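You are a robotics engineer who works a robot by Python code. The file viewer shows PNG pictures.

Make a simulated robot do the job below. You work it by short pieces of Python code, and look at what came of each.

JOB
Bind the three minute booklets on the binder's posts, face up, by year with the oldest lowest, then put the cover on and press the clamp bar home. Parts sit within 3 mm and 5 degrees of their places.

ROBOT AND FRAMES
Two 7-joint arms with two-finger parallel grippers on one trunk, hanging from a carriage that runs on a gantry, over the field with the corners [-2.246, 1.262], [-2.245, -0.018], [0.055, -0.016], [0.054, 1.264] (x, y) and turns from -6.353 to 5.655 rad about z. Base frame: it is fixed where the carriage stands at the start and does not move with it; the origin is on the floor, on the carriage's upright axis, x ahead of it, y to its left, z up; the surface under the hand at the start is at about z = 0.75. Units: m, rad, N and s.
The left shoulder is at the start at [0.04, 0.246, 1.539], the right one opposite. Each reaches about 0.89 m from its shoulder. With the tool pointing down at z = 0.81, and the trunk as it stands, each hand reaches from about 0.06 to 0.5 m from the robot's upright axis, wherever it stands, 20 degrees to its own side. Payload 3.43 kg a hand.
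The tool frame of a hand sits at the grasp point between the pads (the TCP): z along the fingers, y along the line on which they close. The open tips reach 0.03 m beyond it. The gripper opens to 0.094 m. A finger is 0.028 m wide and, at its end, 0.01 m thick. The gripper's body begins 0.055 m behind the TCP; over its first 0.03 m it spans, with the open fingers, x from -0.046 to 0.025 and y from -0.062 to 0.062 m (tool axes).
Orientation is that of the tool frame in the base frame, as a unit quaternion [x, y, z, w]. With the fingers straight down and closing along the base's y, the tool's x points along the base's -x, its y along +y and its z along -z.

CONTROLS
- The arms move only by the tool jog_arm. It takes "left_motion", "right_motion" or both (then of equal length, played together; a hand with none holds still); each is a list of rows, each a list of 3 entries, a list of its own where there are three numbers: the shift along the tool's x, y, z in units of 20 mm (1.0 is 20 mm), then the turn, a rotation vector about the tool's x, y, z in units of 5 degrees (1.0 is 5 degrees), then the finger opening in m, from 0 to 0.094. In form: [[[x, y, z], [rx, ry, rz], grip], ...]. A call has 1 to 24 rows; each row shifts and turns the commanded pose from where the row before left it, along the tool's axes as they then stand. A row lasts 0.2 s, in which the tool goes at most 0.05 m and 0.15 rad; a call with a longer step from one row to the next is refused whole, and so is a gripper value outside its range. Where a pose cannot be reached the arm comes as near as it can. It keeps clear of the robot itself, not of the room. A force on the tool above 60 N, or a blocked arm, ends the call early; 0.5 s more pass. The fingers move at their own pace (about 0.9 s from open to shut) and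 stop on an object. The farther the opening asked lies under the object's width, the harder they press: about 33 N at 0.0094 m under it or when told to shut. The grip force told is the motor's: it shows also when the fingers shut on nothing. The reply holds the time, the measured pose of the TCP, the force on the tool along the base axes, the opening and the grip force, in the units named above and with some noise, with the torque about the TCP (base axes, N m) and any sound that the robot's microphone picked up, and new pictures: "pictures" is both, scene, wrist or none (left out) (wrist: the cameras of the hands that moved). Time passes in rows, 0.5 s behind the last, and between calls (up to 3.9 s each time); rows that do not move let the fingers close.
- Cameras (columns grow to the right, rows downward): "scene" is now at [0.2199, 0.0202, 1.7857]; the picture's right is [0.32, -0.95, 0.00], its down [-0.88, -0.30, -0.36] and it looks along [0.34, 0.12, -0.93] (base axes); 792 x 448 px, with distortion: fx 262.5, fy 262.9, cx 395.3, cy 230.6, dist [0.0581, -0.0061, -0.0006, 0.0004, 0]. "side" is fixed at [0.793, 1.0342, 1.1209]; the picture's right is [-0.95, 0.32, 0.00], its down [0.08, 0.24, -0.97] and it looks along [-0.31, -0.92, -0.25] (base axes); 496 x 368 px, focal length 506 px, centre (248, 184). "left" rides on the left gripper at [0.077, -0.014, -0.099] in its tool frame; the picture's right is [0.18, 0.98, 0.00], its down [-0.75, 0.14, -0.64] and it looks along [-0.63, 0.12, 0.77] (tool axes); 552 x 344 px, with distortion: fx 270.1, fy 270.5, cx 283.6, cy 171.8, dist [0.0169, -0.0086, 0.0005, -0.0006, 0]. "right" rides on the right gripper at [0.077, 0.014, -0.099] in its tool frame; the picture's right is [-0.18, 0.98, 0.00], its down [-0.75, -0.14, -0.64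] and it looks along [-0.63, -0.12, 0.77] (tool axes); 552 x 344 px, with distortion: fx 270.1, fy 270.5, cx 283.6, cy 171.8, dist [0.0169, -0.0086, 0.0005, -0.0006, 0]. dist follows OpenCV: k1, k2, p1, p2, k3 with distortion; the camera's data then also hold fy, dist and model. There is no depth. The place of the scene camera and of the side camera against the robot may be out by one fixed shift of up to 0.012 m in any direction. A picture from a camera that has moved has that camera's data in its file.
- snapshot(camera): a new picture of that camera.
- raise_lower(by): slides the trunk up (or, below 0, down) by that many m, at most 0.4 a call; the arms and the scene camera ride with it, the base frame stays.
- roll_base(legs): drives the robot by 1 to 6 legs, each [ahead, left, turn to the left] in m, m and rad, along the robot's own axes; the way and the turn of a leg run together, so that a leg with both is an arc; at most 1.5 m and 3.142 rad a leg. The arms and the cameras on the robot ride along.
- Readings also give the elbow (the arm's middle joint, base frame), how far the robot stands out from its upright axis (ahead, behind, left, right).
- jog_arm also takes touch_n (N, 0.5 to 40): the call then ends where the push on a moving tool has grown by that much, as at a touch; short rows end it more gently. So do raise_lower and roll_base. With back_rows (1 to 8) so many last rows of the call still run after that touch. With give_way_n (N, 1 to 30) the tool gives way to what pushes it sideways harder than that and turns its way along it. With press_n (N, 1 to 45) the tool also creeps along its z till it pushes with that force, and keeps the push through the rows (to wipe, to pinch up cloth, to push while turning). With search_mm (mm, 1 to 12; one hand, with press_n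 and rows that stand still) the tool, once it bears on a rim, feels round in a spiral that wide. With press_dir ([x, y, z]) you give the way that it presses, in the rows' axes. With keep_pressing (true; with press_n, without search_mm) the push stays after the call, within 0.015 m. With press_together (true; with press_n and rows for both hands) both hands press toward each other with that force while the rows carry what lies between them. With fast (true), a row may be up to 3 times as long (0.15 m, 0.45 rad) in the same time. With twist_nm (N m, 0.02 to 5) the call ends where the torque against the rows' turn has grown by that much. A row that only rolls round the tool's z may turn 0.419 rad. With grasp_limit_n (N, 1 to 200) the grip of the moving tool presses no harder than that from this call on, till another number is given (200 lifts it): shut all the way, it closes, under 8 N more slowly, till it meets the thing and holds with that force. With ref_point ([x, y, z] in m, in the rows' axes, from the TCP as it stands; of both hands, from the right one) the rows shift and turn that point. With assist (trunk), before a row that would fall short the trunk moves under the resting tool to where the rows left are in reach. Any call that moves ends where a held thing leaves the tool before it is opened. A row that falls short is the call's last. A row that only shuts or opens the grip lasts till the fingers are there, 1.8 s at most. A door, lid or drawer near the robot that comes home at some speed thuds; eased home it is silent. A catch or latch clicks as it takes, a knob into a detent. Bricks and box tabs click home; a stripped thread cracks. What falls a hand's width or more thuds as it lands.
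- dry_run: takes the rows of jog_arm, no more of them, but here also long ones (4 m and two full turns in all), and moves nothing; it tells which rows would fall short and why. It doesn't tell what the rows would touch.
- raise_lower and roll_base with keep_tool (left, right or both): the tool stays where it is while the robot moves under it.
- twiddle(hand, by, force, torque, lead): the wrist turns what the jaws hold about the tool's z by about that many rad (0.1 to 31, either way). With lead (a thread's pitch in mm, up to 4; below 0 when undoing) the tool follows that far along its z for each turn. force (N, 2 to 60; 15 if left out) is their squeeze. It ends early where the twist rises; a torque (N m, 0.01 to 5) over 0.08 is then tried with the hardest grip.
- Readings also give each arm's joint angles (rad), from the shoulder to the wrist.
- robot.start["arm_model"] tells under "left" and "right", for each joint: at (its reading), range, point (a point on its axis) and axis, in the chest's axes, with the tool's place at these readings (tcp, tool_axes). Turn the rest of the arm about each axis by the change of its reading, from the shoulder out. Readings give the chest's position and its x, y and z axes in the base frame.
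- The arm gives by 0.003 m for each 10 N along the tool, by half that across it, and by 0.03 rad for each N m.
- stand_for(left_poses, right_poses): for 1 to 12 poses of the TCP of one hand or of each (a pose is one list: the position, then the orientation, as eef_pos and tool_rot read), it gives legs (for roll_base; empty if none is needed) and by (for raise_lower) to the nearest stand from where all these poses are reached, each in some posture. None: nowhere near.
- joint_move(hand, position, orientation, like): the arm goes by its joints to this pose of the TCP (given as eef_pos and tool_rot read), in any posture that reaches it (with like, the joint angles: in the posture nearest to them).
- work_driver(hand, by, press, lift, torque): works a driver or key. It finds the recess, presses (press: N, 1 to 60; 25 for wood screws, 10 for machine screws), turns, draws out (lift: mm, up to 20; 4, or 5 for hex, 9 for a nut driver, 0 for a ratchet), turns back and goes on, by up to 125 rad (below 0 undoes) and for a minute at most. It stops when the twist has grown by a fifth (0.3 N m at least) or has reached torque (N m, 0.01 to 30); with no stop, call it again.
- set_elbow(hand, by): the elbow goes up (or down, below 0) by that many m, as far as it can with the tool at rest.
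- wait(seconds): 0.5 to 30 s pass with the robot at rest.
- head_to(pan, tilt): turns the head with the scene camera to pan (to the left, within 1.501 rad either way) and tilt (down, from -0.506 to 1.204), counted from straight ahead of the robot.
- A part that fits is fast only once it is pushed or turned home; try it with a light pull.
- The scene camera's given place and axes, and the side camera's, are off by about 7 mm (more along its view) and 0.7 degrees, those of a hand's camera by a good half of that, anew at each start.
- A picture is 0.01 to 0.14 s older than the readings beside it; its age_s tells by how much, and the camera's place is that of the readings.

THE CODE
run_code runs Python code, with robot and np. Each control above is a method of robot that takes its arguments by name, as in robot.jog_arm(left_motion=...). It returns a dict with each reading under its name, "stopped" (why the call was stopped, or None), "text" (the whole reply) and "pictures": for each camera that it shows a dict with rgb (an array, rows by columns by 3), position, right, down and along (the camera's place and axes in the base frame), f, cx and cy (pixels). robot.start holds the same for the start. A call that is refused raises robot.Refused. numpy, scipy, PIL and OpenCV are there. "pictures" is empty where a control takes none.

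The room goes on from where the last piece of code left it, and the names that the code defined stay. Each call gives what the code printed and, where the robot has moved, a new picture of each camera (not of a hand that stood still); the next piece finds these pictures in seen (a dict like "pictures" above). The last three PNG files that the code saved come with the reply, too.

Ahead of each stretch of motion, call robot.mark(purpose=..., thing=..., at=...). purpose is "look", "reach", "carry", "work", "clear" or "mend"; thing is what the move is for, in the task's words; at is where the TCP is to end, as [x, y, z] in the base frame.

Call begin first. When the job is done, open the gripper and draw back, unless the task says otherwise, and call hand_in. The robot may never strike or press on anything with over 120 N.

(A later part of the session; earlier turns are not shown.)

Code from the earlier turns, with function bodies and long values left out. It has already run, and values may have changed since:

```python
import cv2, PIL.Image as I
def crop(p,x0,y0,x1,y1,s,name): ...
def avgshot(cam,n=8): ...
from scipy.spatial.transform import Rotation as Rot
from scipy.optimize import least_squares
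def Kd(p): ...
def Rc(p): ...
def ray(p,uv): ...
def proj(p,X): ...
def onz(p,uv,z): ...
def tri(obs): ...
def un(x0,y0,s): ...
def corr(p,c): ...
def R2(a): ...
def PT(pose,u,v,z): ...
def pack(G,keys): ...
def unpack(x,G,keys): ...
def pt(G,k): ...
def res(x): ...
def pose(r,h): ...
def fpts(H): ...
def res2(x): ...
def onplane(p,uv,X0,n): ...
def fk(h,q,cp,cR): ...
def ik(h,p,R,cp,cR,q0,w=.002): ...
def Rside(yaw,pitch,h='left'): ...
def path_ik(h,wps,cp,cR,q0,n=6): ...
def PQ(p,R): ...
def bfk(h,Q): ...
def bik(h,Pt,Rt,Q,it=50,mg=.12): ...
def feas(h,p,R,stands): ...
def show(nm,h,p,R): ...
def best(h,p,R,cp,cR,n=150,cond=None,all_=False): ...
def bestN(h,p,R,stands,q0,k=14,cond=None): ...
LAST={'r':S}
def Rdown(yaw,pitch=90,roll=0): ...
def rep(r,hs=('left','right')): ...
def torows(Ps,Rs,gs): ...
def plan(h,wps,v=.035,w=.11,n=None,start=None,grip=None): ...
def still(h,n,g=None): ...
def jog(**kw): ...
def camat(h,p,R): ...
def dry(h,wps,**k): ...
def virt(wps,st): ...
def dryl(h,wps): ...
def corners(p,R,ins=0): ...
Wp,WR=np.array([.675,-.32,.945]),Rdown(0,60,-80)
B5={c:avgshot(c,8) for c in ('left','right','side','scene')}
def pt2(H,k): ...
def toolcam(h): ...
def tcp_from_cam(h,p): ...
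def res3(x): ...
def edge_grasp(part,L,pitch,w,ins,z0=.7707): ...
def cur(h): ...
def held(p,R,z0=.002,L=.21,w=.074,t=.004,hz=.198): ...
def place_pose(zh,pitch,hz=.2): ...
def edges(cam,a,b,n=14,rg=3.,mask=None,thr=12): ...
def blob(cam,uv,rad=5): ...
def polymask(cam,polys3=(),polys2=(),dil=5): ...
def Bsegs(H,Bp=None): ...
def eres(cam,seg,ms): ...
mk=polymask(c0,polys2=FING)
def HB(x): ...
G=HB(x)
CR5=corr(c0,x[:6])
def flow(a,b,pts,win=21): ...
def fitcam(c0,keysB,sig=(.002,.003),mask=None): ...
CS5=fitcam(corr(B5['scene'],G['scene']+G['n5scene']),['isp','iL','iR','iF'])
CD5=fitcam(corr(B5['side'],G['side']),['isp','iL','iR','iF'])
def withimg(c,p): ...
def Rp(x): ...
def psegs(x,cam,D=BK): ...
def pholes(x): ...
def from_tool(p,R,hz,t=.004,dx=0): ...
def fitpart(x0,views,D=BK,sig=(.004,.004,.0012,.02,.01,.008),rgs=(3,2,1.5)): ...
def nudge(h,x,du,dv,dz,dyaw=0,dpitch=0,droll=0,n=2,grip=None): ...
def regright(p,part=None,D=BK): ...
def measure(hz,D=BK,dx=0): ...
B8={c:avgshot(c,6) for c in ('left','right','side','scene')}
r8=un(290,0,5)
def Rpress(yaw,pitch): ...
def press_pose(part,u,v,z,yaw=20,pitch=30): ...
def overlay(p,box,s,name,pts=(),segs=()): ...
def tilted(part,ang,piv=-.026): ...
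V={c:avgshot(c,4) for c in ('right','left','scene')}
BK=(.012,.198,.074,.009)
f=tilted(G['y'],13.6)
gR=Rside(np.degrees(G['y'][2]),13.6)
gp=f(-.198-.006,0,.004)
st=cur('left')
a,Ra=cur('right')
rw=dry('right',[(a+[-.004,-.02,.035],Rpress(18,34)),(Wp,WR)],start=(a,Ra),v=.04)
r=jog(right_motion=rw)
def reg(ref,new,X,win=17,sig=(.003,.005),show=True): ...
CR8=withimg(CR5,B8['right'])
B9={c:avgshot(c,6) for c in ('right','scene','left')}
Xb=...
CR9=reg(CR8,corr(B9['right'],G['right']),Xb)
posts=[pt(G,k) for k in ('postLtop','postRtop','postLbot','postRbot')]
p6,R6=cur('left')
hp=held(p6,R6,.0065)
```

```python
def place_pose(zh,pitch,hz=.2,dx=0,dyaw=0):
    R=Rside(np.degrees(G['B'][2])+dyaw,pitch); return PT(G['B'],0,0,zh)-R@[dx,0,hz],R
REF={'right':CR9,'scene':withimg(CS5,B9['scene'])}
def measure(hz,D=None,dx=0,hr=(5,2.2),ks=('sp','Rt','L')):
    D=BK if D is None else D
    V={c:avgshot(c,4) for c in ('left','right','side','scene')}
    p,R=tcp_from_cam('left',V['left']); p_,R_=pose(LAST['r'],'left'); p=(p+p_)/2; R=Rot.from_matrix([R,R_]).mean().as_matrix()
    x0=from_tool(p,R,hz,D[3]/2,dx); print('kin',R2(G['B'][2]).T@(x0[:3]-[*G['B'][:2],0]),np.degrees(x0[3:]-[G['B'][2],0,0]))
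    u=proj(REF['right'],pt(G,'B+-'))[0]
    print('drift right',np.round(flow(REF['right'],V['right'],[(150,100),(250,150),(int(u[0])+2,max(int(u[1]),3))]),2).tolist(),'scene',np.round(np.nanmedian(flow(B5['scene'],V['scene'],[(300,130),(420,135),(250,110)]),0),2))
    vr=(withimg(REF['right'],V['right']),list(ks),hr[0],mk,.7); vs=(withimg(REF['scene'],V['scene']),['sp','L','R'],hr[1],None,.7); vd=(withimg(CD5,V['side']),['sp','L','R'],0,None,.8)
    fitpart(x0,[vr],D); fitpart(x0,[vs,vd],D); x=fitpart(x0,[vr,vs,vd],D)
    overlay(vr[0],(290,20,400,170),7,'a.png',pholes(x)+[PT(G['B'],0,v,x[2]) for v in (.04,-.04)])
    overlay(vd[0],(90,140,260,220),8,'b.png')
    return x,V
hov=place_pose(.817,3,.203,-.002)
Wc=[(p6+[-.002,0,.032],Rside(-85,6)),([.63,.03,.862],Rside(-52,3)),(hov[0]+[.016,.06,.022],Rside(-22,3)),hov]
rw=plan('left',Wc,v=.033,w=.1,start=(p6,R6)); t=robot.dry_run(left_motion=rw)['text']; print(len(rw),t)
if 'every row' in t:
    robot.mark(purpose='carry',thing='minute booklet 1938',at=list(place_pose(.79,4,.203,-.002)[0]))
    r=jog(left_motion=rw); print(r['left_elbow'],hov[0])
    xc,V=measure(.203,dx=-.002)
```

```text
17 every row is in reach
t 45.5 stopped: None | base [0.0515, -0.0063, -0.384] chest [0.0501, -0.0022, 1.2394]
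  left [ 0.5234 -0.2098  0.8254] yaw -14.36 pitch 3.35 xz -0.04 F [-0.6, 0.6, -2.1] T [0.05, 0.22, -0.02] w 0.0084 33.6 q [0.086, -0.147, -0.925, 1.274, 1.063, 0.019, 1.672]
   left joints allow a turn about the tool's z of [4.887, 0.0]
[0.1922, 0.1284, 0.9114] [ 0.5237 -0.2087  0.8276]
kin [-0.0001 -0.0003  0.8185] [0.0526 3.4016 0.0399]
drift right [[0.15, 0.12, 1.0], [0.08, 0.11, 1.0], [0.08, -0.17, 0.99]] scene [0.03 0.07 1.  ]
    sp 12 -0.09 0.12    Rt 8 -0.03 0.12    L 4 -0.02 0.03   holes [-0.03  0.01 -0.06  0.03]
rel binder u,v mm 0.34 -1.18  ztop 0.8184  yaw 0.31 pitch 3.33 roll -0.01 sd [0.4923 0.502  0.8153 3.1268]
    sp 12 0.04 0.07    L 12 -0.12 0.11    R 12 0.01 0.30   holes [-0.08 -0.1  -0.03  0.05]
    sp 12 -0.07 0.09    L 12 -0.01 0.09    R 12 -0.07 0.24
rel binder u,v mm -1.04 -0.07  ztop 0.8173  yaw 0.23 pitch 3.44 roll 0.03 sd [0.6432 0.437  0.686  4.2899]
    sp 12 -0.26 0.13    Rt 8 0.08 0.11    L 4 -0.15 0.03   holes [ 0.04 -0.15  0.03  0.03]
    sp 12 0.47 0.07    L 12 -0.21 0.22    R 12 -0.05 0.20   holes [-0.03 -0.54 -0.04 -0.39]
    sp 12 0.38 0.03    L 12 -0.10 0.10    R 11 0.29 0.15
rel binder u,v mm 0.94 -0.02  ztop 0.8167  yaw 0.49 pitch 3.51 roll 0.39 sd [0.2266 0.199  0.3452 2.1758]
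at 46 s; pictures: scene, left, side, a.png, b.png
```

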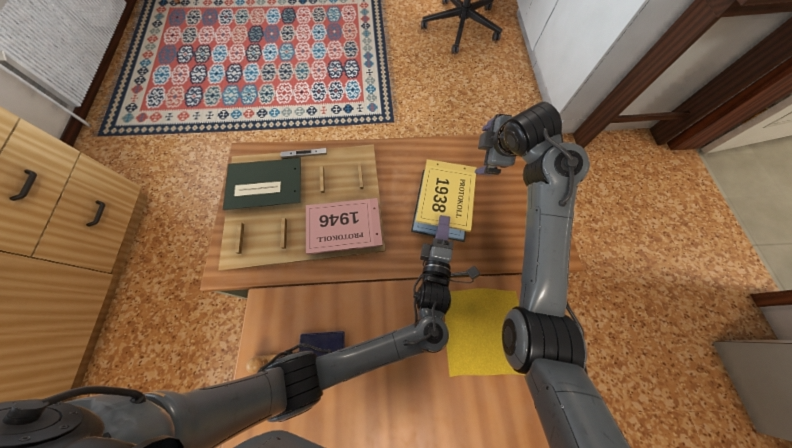

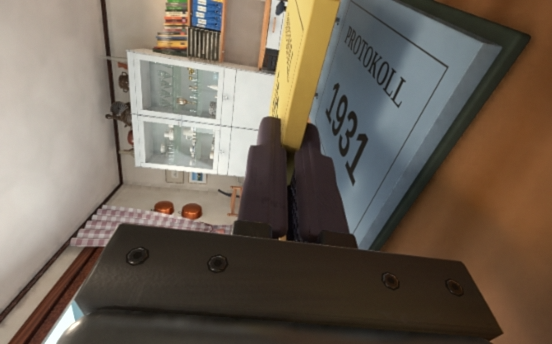

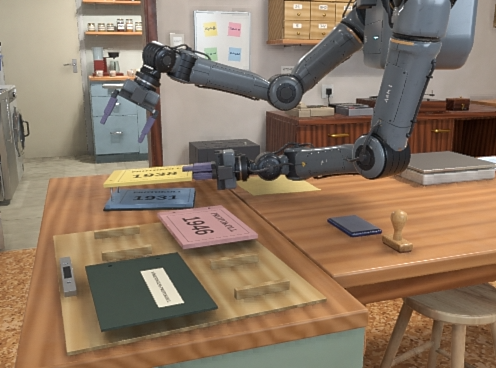

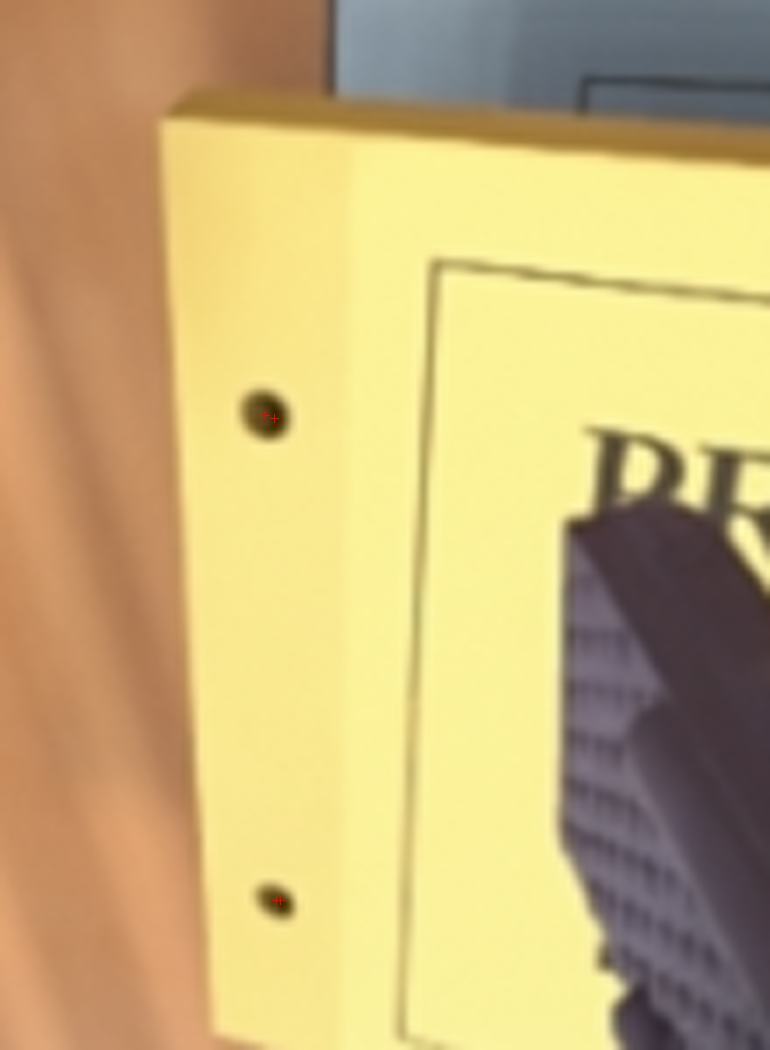

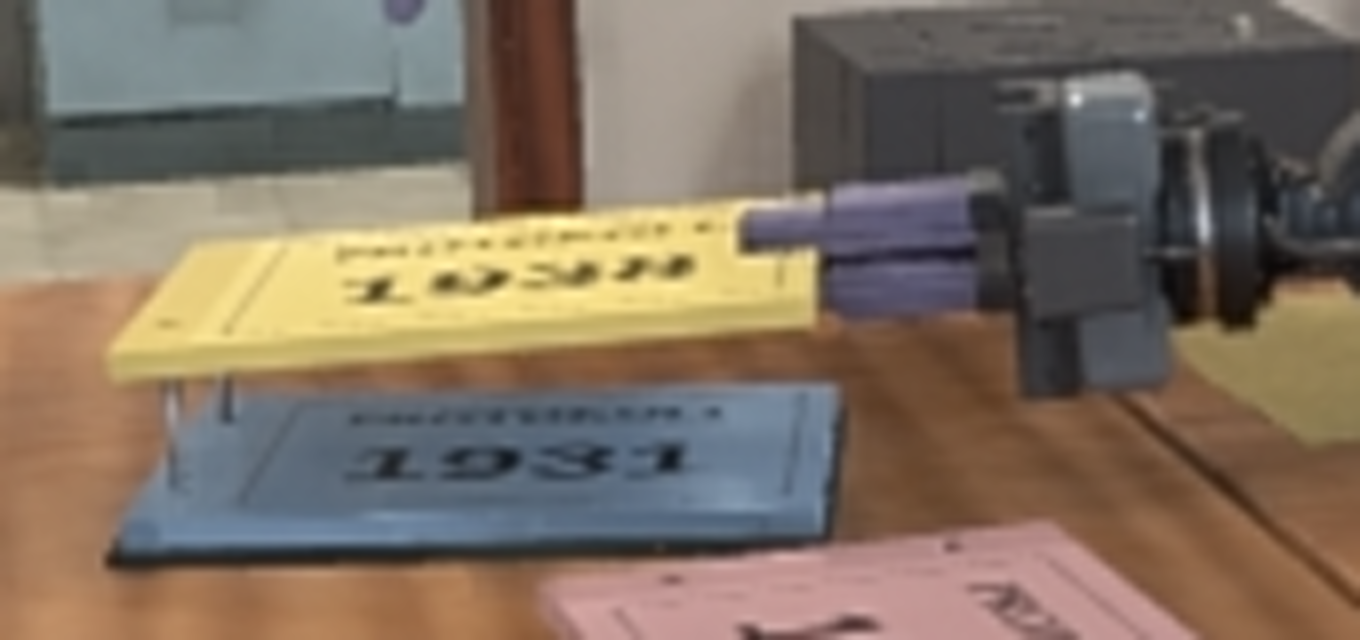

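```python
r=jog(left_motion=nudge('left',xc,0,.6,-24,-.2,.8,0,n=4)+still('left',2),touch_n=3)
V={c:avgshot(c,4) for c in ('right','side')}
overlay(withimg(REF['right'],V['right']),(290,0,400,170),6,'a.png',posts[:2])
overlay(V['side'],(90,140,320,220),6,'b.png')
```

```text
from [ 0.5232 -0.2085  0.8267] to [ 0.5237 -0.2072  0.8056]
t 47.7 stopped: None | base [0.0515, -0.0063, -0.384] chest [0.05, -0.002, 1.2391]
  left [ 0.5248 -0.2073  0.8054] yaw -14.60 pitch 4.08 xz -0.29 F [0.1, 0.1, -1.6] T [0.06, 0.2, -0.05] w 0.0084 33.4 q [0.103, -0.147, -0.935, 1.196, 1.068, 0.026, 1.737]
   left_mean force [0.08, 0.27, -1.79]
   right_mean force [0.02, 0.26, -0.02]
   left joints allow a turn about the tool's z of [5.061, 0.0]
at 48 s; pictures: scene, left, side, a.png, b.png
```

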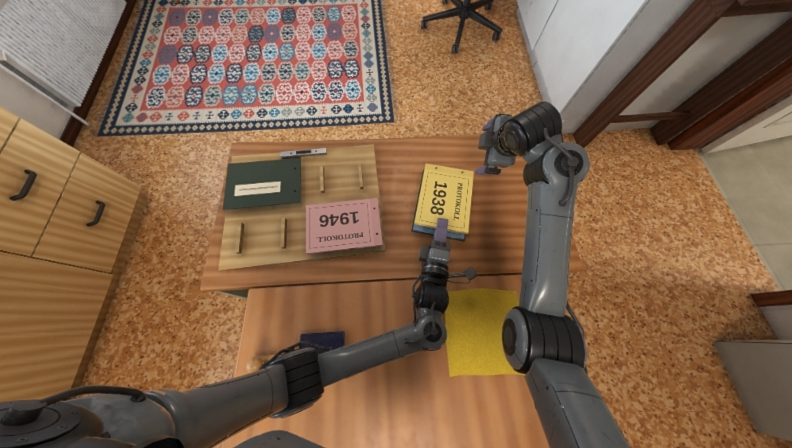

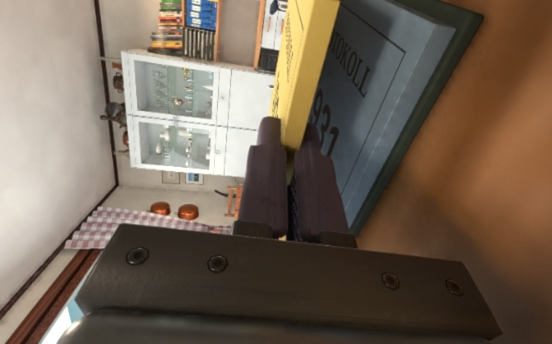

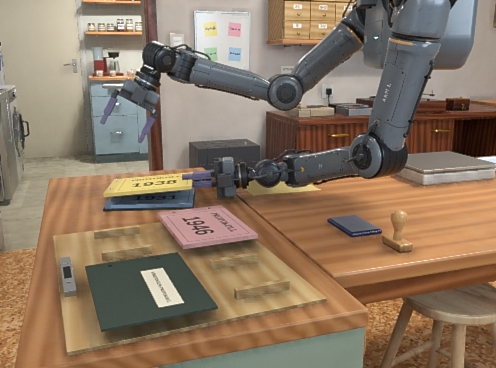

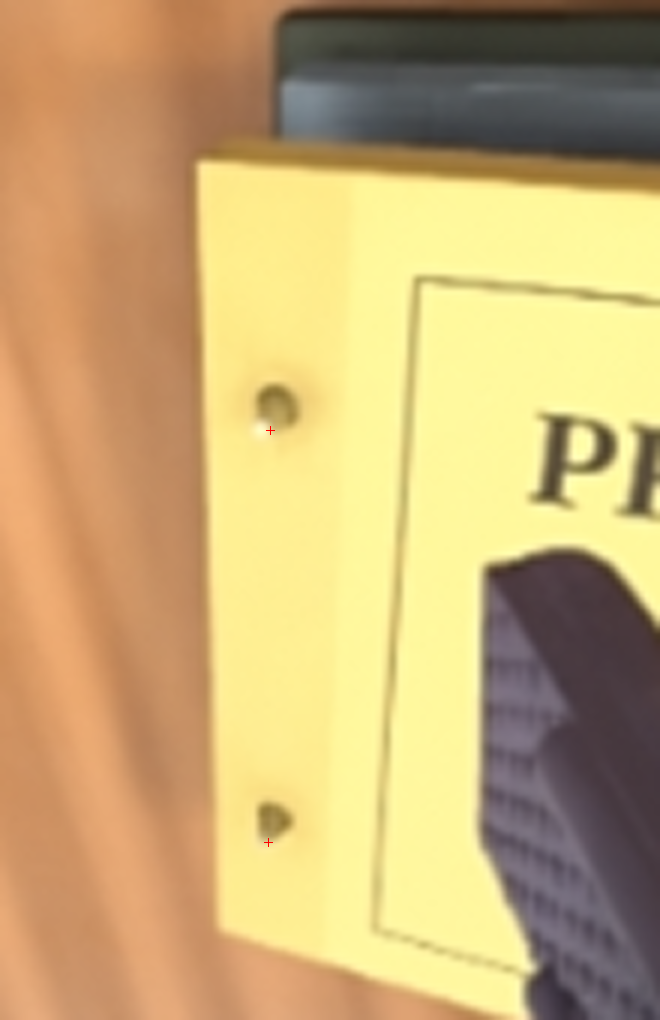

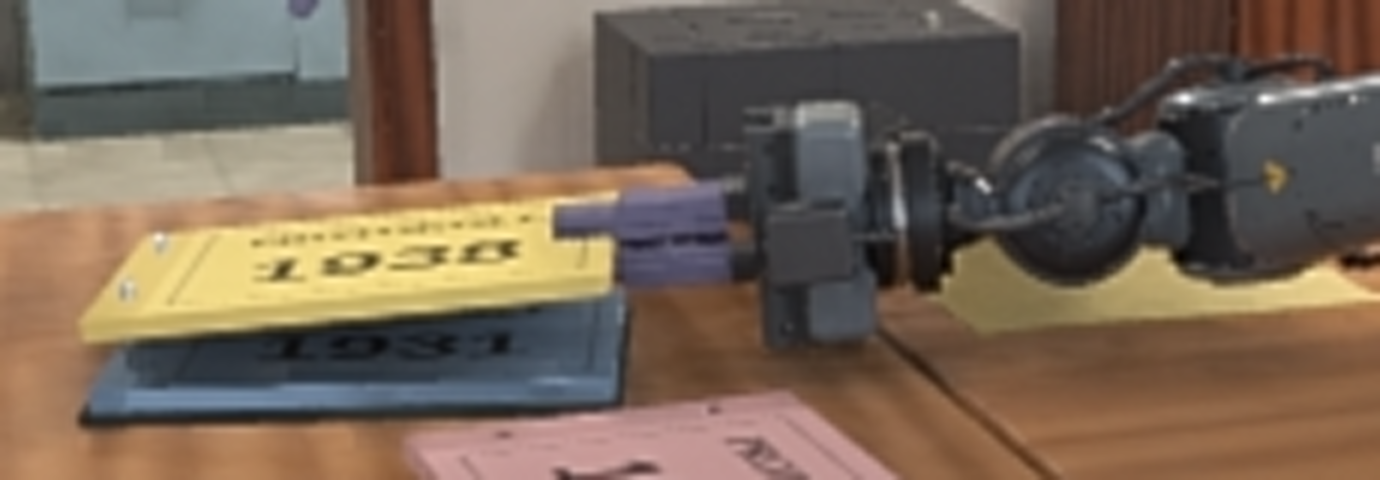

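```python
p,R=cur('left'); dB=R2(G['B'][2])[:,0]
robot.mark(purpose='clear',thing='minute booklet 1938',at=list(p-dB*.036))
rw=still('left',1,.053)+plan('left',[(p-dB*.036,R)],n=2,start=(p,R),grip=.053); t=robot.dry_run(left_motion=rw)['text']; print(t)
if 'every' in t: r=jog(left_motion=rw)
B10={c:avgshot(c,6) for c in ('left','right','side','scene')}
overlay(withimg(REF['right'],B10['right']),(290,0,552,200),5,'a.png',posts[:2])
cs=withimg(corr(B5['scene'],G['scene']+G['n5scene']),B10['scene'])
overlay(cs,(260,190,390,265),10,'b.png',[PT(G['b'],-.028,v,.771) for v in (-.045,0,.045)]+[pt(G,k) for k in ('p++','p-+','hp+','hp-')])
overlay(corr(B10['side'],G['side']),(90,160,320,310),6,'c.png',[PT(G['b'],u,v,.771) for v in (-.045,.045) for u in (-.028,-.038)]+[pt(G,k)-[0,0,.009] for k in ('p++','p-+')])
```

```text
every row is in reach
t 49.6 stopped: None | base [0.0516, -0.0063, -0.384] chest [0.0504, -0.0022, 1.2391]
  left [ 0.4914 -0.1984  0.805 ] yaw -14.60 pitch 4.08 xz -0.29 F [0.5, 0.0, -0.7] T [-0.01, 0.0, 0.0] w 0.0529 0.1 q [0.028, -0.133, -0.972, 1.272, 1.107, 0.051, 1.696]
   left joints allow a turn about the tool's z of [4.887, -0.349]
at 50 s; pictures: scene, left, side, a.png, b.png, c.png
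```

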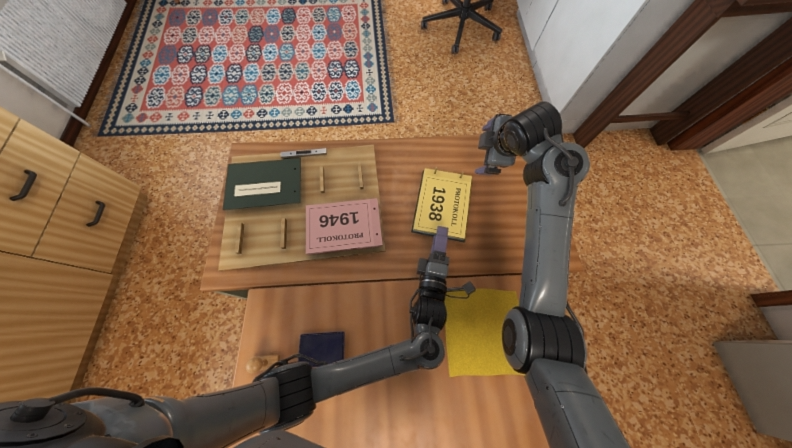

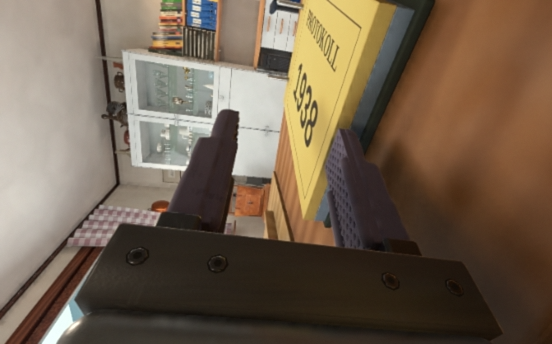

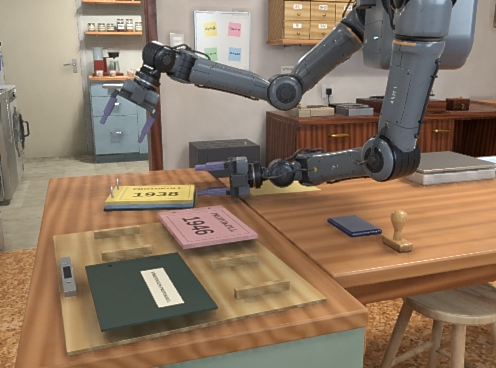

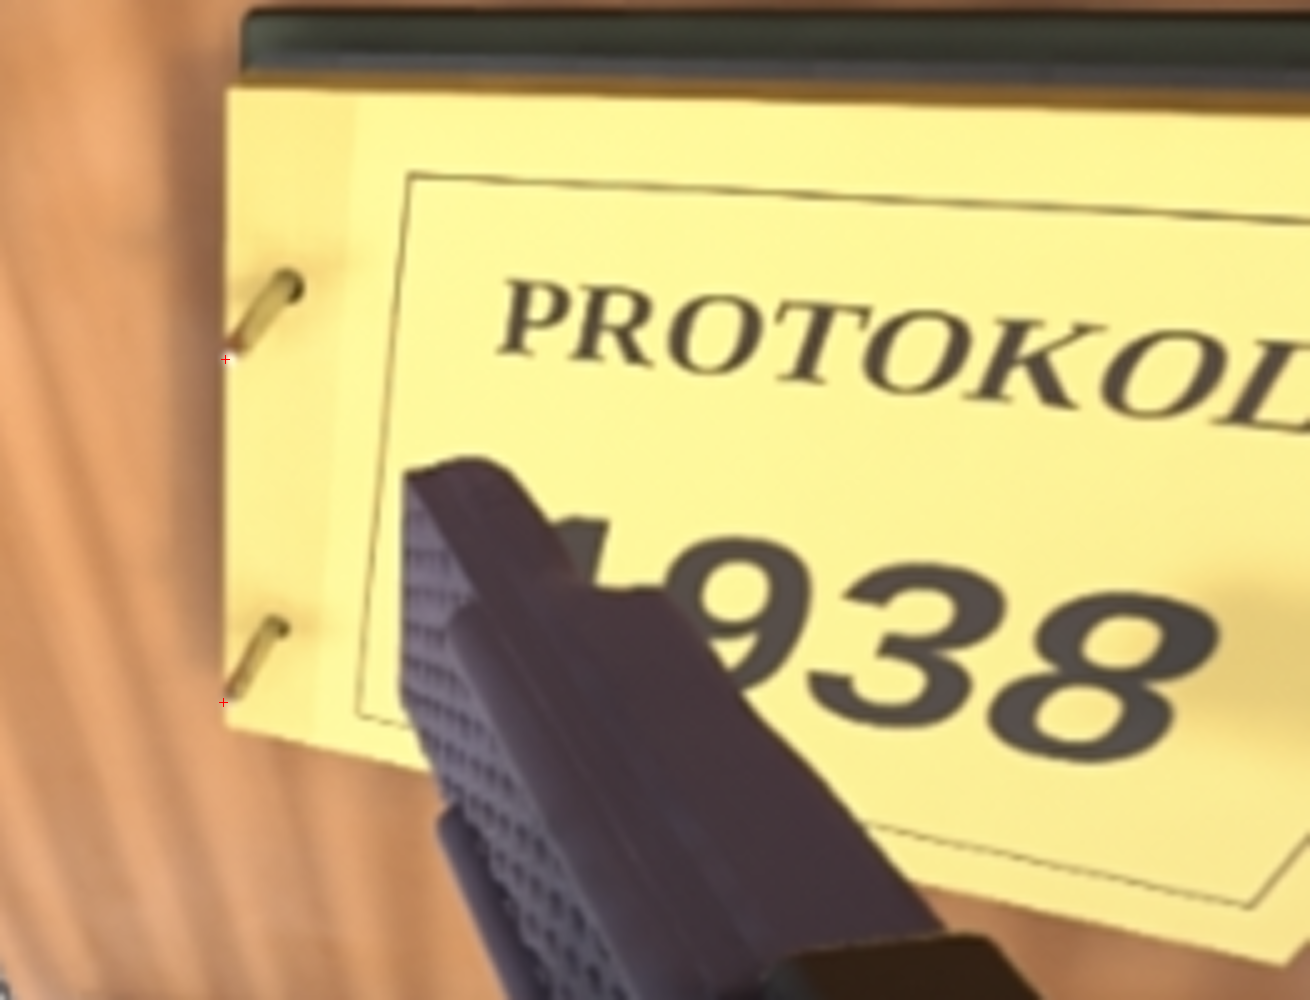

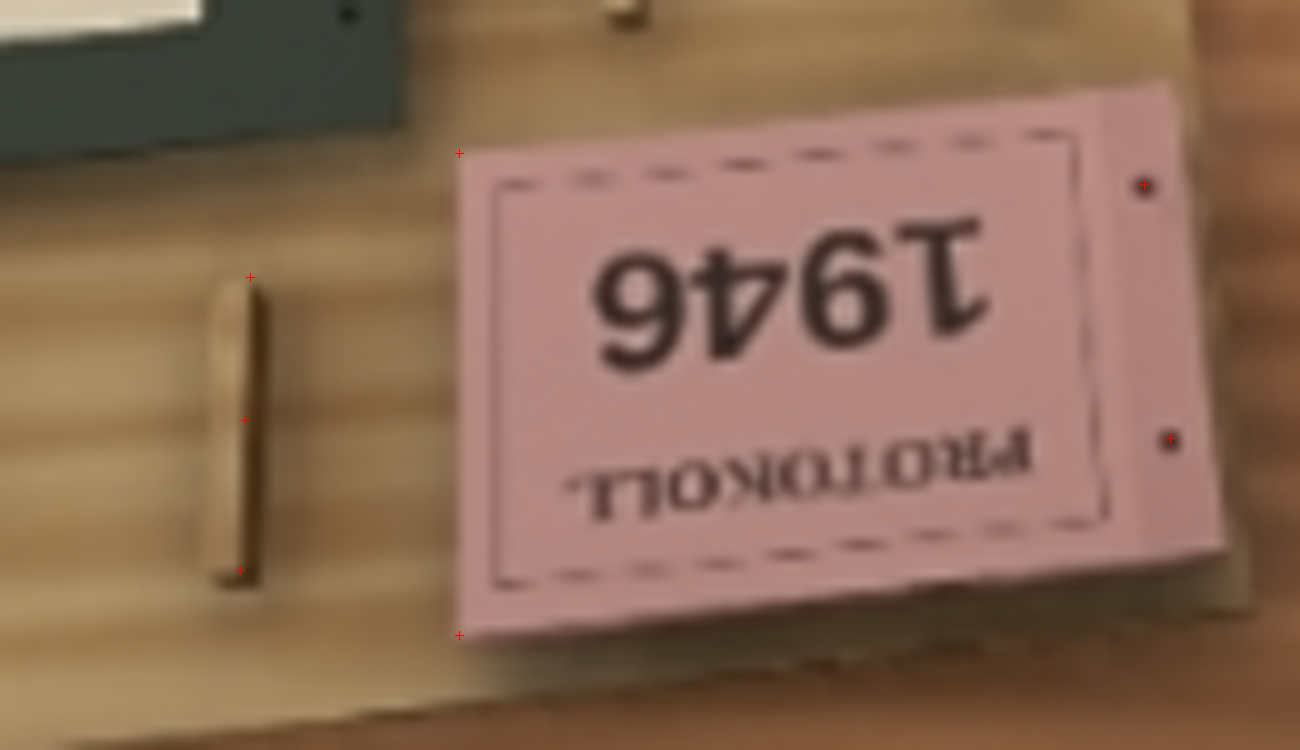

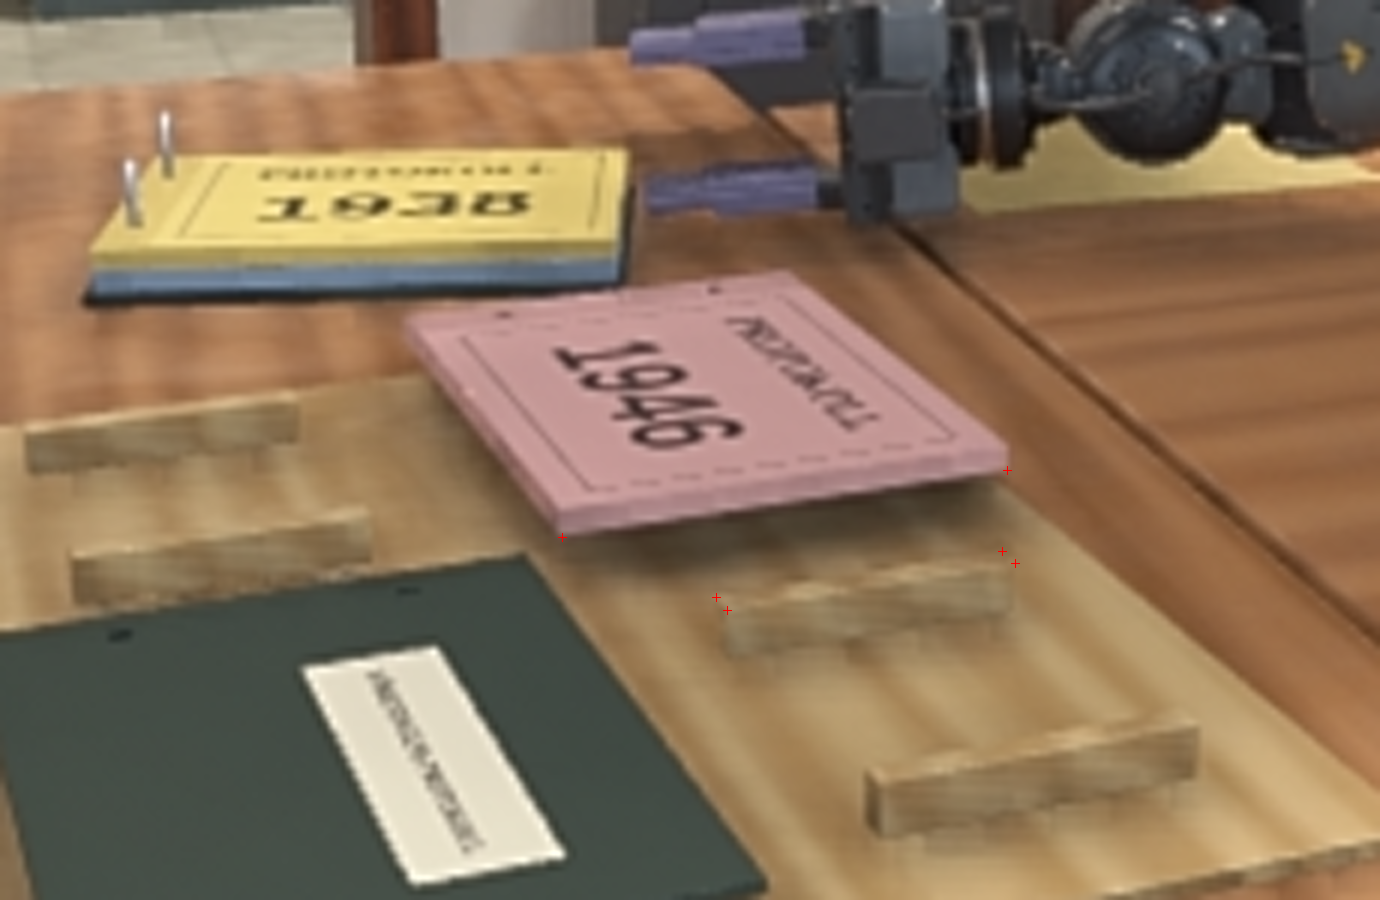

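```python
G['B']=G['B']+np.r_[-dB[:2]*.0006,-.002]; posts=[pt(G,k) for k in ('postLtop','postRtop','postLbot','postRbot')]
def scoop(part,L,s,z,th,w):
    R=Rside(np.degrees(part[2]),th); return PT(part,-L+s,0,z)-R@[0,w/2,.03],R
p,R=cur('left'); w=.07
s0=scoop(G['p'],.198,-.008,.770,23,w); s1_=scoop(G['p'],.198,.006,.7675,19,w); s2_=scoop(G['p'],.198,.021,.766,15.5,w)
WL=[(p+[.002,.025,.045],Rside(-19,7)),([.535,.03,.872],Rside(-52,15)),scoop(G['p'],.198,-.011,.80,23,w),s0]
rw=plan('left',WL,start=(p,R),grip=w,v=.033,w=.1)
for i in range(3): rw[i][2]=.053
t=robot.dry_run(left_motion=rw)['text']; print(len(rw),t)
if 'every' in t:
    robot.mark(purpose='reach',thing='minute booklet 1946',at=list(s2_[0]))
    r=jog(left_motion=rw); print(s0[0])
V=avgshot('left',4); pc,Rc_=tcp_from_cam('left',V); print(pc,R2(G['p'][2]).T@(pc+Rc_@[0,w/2,.03]-PT(G['p'],-.198,0,0)))
e=lambda v,z:PT(G['p'],-.198,v,z)
overlay(corr(V,G['left']),(220,0,552,260),4,'a.png',[e(.074,.7805),e(.074,.7715),e(-.074,.7715),e(-.074,.7805)],[(e(.074,.7715),e(-.074,.7715)),(PT(G['b'],-.028,.045,.7715),PT(G['b'],-.028,-.045,.7715))])
```

```text
16 every row is in reach
t 53.2 stopped: None | base [0.0515, -0.0063, -0.384] chest [0.0502, -0.0021, 1.239]
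  left [0.5537 0.1905 0.8166] yaw -85.66 pitch 22.93 xz -0.20 F [0.1, 0.7, 0.5] T [0.02, -0.02, 0.03] w 0.0698 0.0 q [0.038, 1.351, -0.801, 1.628, -0.161, 0.744, 2.264]
   left joints allow a turn about the tool's z of [5.411, -1.396]
[0.5561 0.1911 0.8139]
[0.5534 0.1912 0.8144] [-0.0081 -0.0026  0.7704]
at 53 s; pictures: scene, left, side, a.png
```

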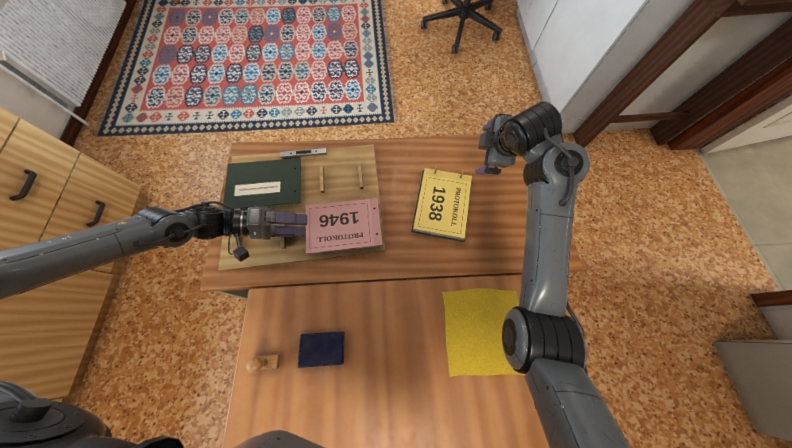

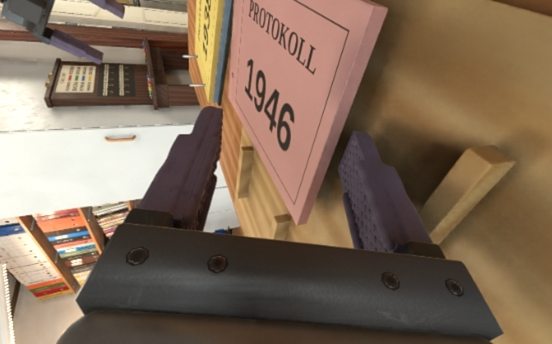

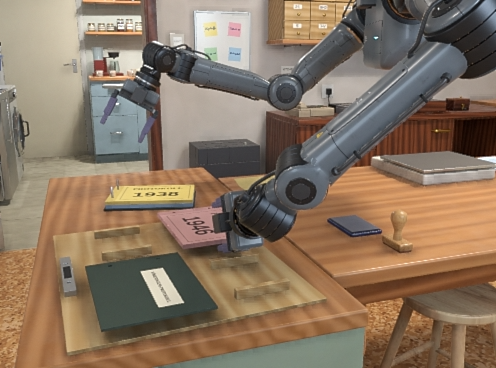

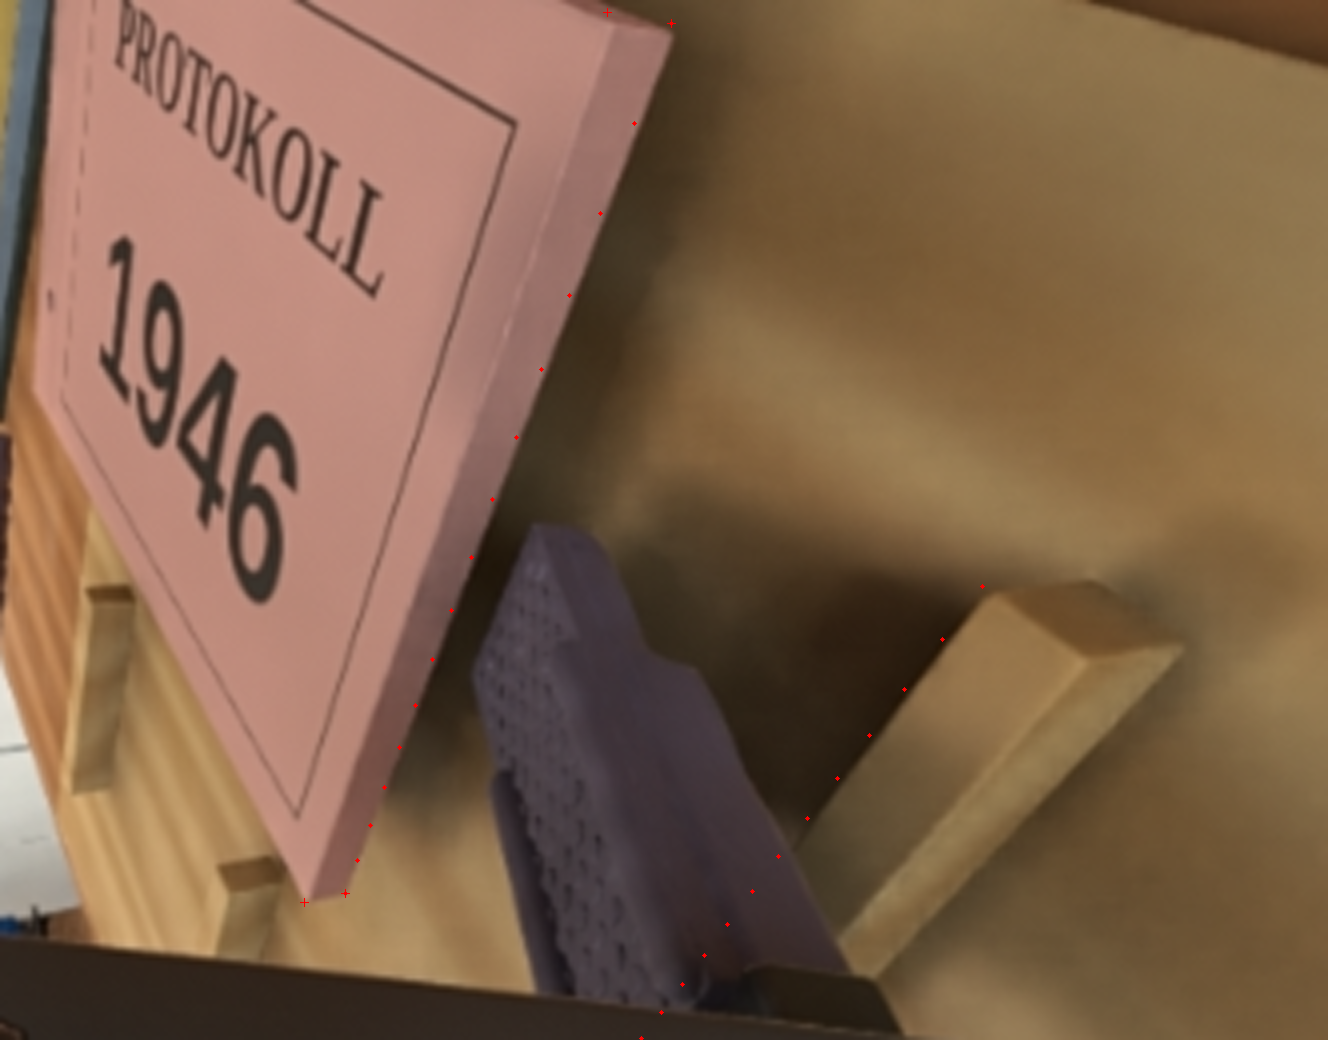

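```python
st=(pc+[0,0,.0005],Rc_)
rw=plan('left',[scoop(G['p'],.198,-.001,.7678,20.7,w),s1_,s2_],n=5,start=st)
r=jog(left_motion=rw,touch_n=6)
pc,Rc_=cur('left'); print(pc,s2_[0],R2(G['p'][2]).T@(pc+Rc_@[0,w/2,.03]-PT(G['p'],-.198,0,0)))
V=avgshot('left',4)
overlay(corr(V,G['left']),(220,0,552,260),4,'a.png',[e(.074,.7805),e(.074,.7715)],[(e(.074,.7715),e(-.074,.7715))])
```

```text
t 54.6 stopped: None | base [0.0515, -0.0063, -0.384] chest [0.05, -0.002, 1.239]
  left [0.5591 0.1684 0.807 ] yaw -86.04 pitch 15.77 xz -0.21 F [-1.4, 1.1, 0.5] T [0.0, 0.09, 0.0] w 0.0696 0.0 q [0.072, 1.234, -0.803, 1.536, -0.166, 0.836, 2.229]
   left joints allow a turn about the tool's z of [5.585, -1.396]
[0.5594 0.1678 0.8083] [0.5578 0.1678 0.8077] [0.0208 0.0014 0.7664]
at 55 s; pictures: scene, left, side, a.png
```

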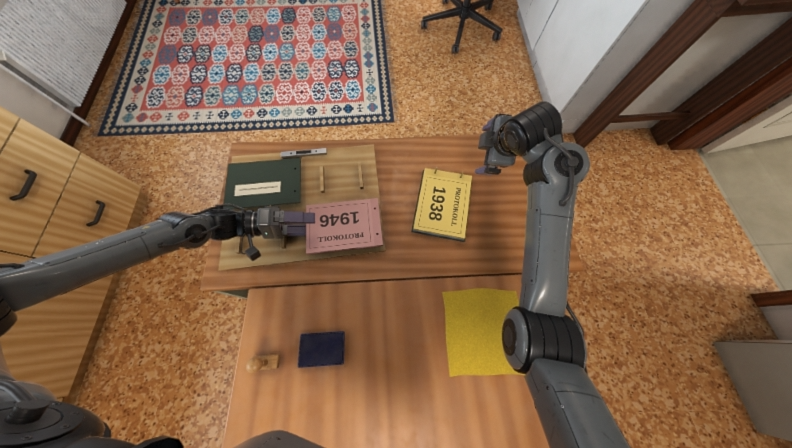

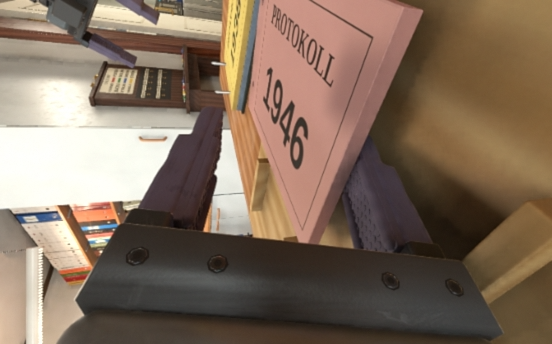

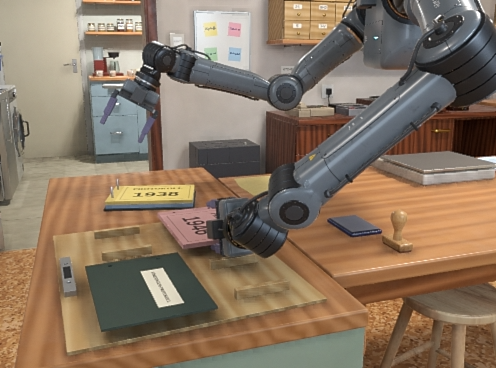

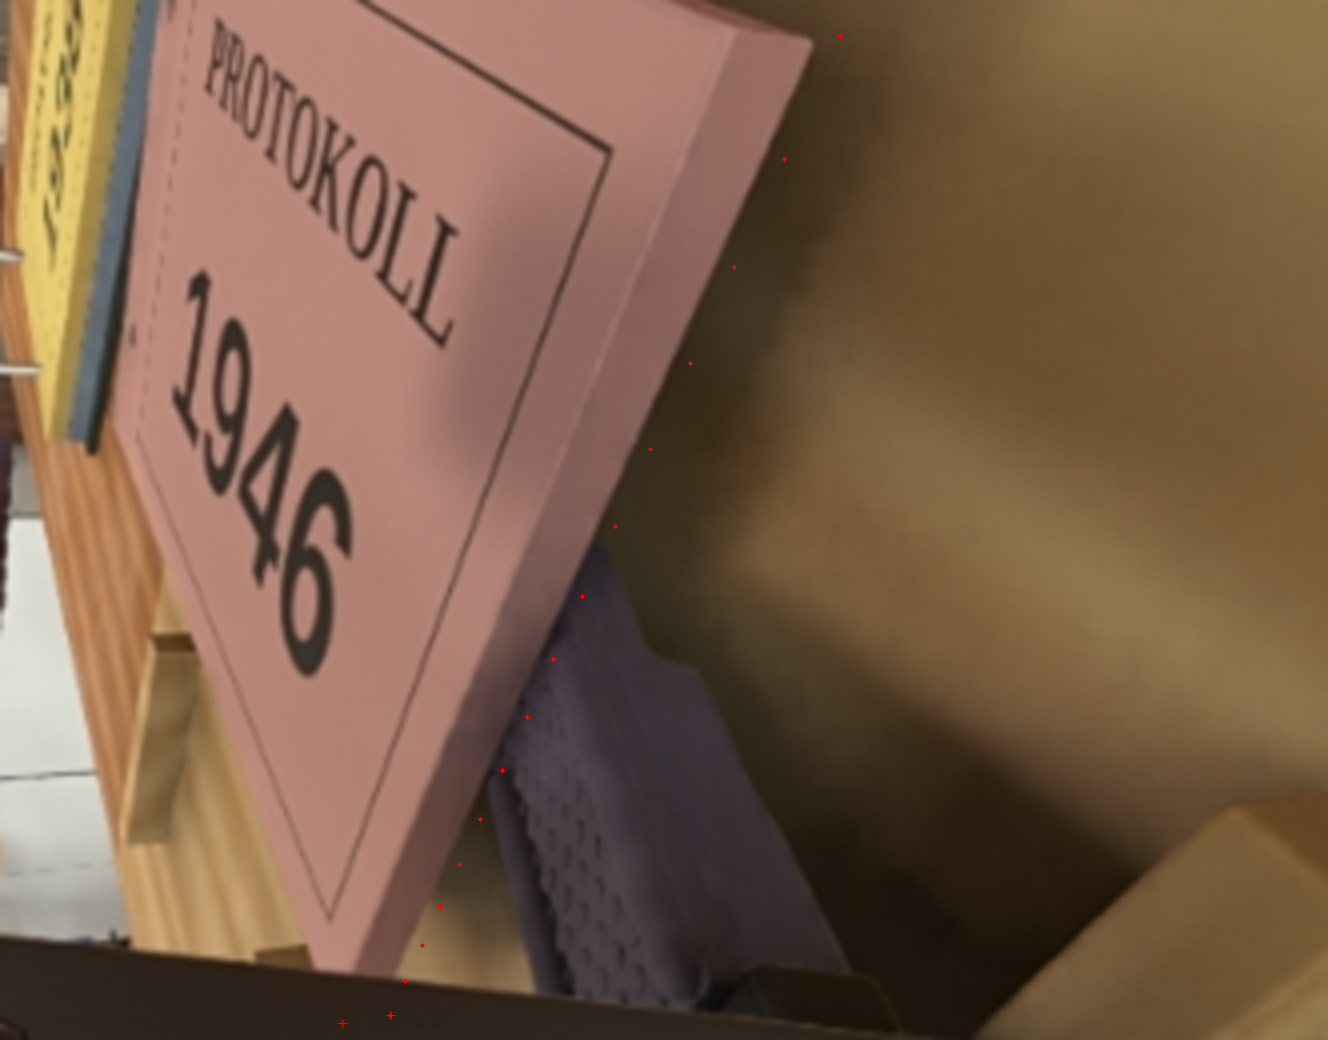

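```python
rw=plan('left',[(pc+[0,0,.010],Rside(np.degrees(G['p'][2]),12.5))],n=3,start=(pc,Rc_),grip=0.0)+still('left',3,0.0)
r=jog(left_motion=rw)
p6,R6=cur('left'); V={c:avgshot(c,4) for c in ('left','scene')}
cs=withimg(cs,V['scene']); x0=from_tool(p6,R6,.209,.0045)
xp=fitpart(x0,[(cs,['sp','L','R'],2.2,None,.7)],BK); inh=R6.T@(xp[:3]-p6); print(inh,np.degrees(xp[3:]-x0[3:]))
hp=held(p6,R6,inh[2]-.198,t=.0045)
overlay(corr(V['left'],G['left']),(220,0,420,240),4,'a.png',hp,[(hp[0],hp[4]),(hp[2],hp[6]),(hp[1],hp[5])])
overlay(cs,(270,180,400,265),9,'b.png',hp)
```

```text
t 55.9 stopped: None | base [0.0515, -0.0063, -0.384] chest [0.0501, -0.0021, 1.239]
  left [0.5602 0.1681 0.8166] yaw -85.86 pitch 12.43 xz 0.12 F [0.0, 0.0, 0.0] T [0.21, 0.02, 0.0] w 0.0086 32.8 q [0.035, 1.227, -0.768, 1.534, -0.12, 0.881, 2.257]
   left_mean force [-0.32, -0.26, -0.33]
   right_mean force [0.01, 0.2, -0.01]
   left joints allow a turn about the tool's z of [5.934, -1.396]
    sp 12 0.00 0.11    L 12 0.27 0.14    R 12 -0.36 0.25   holes [ 0.06  0.02 -0.09 -0.3 ]
rel binder u,v mm -199.21 177.42  ztop 0.7761  yaw -71.81 pitch 12.45 roll -0.86 sd [0.8428 0.3667 1.5919 5.914 ]
[ 0.0032 -0.0034  0.2081] [-0.4893 -0.0688 -0.8593]
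at 56 s; pictures: scene, left, side, a.png, b.png
```

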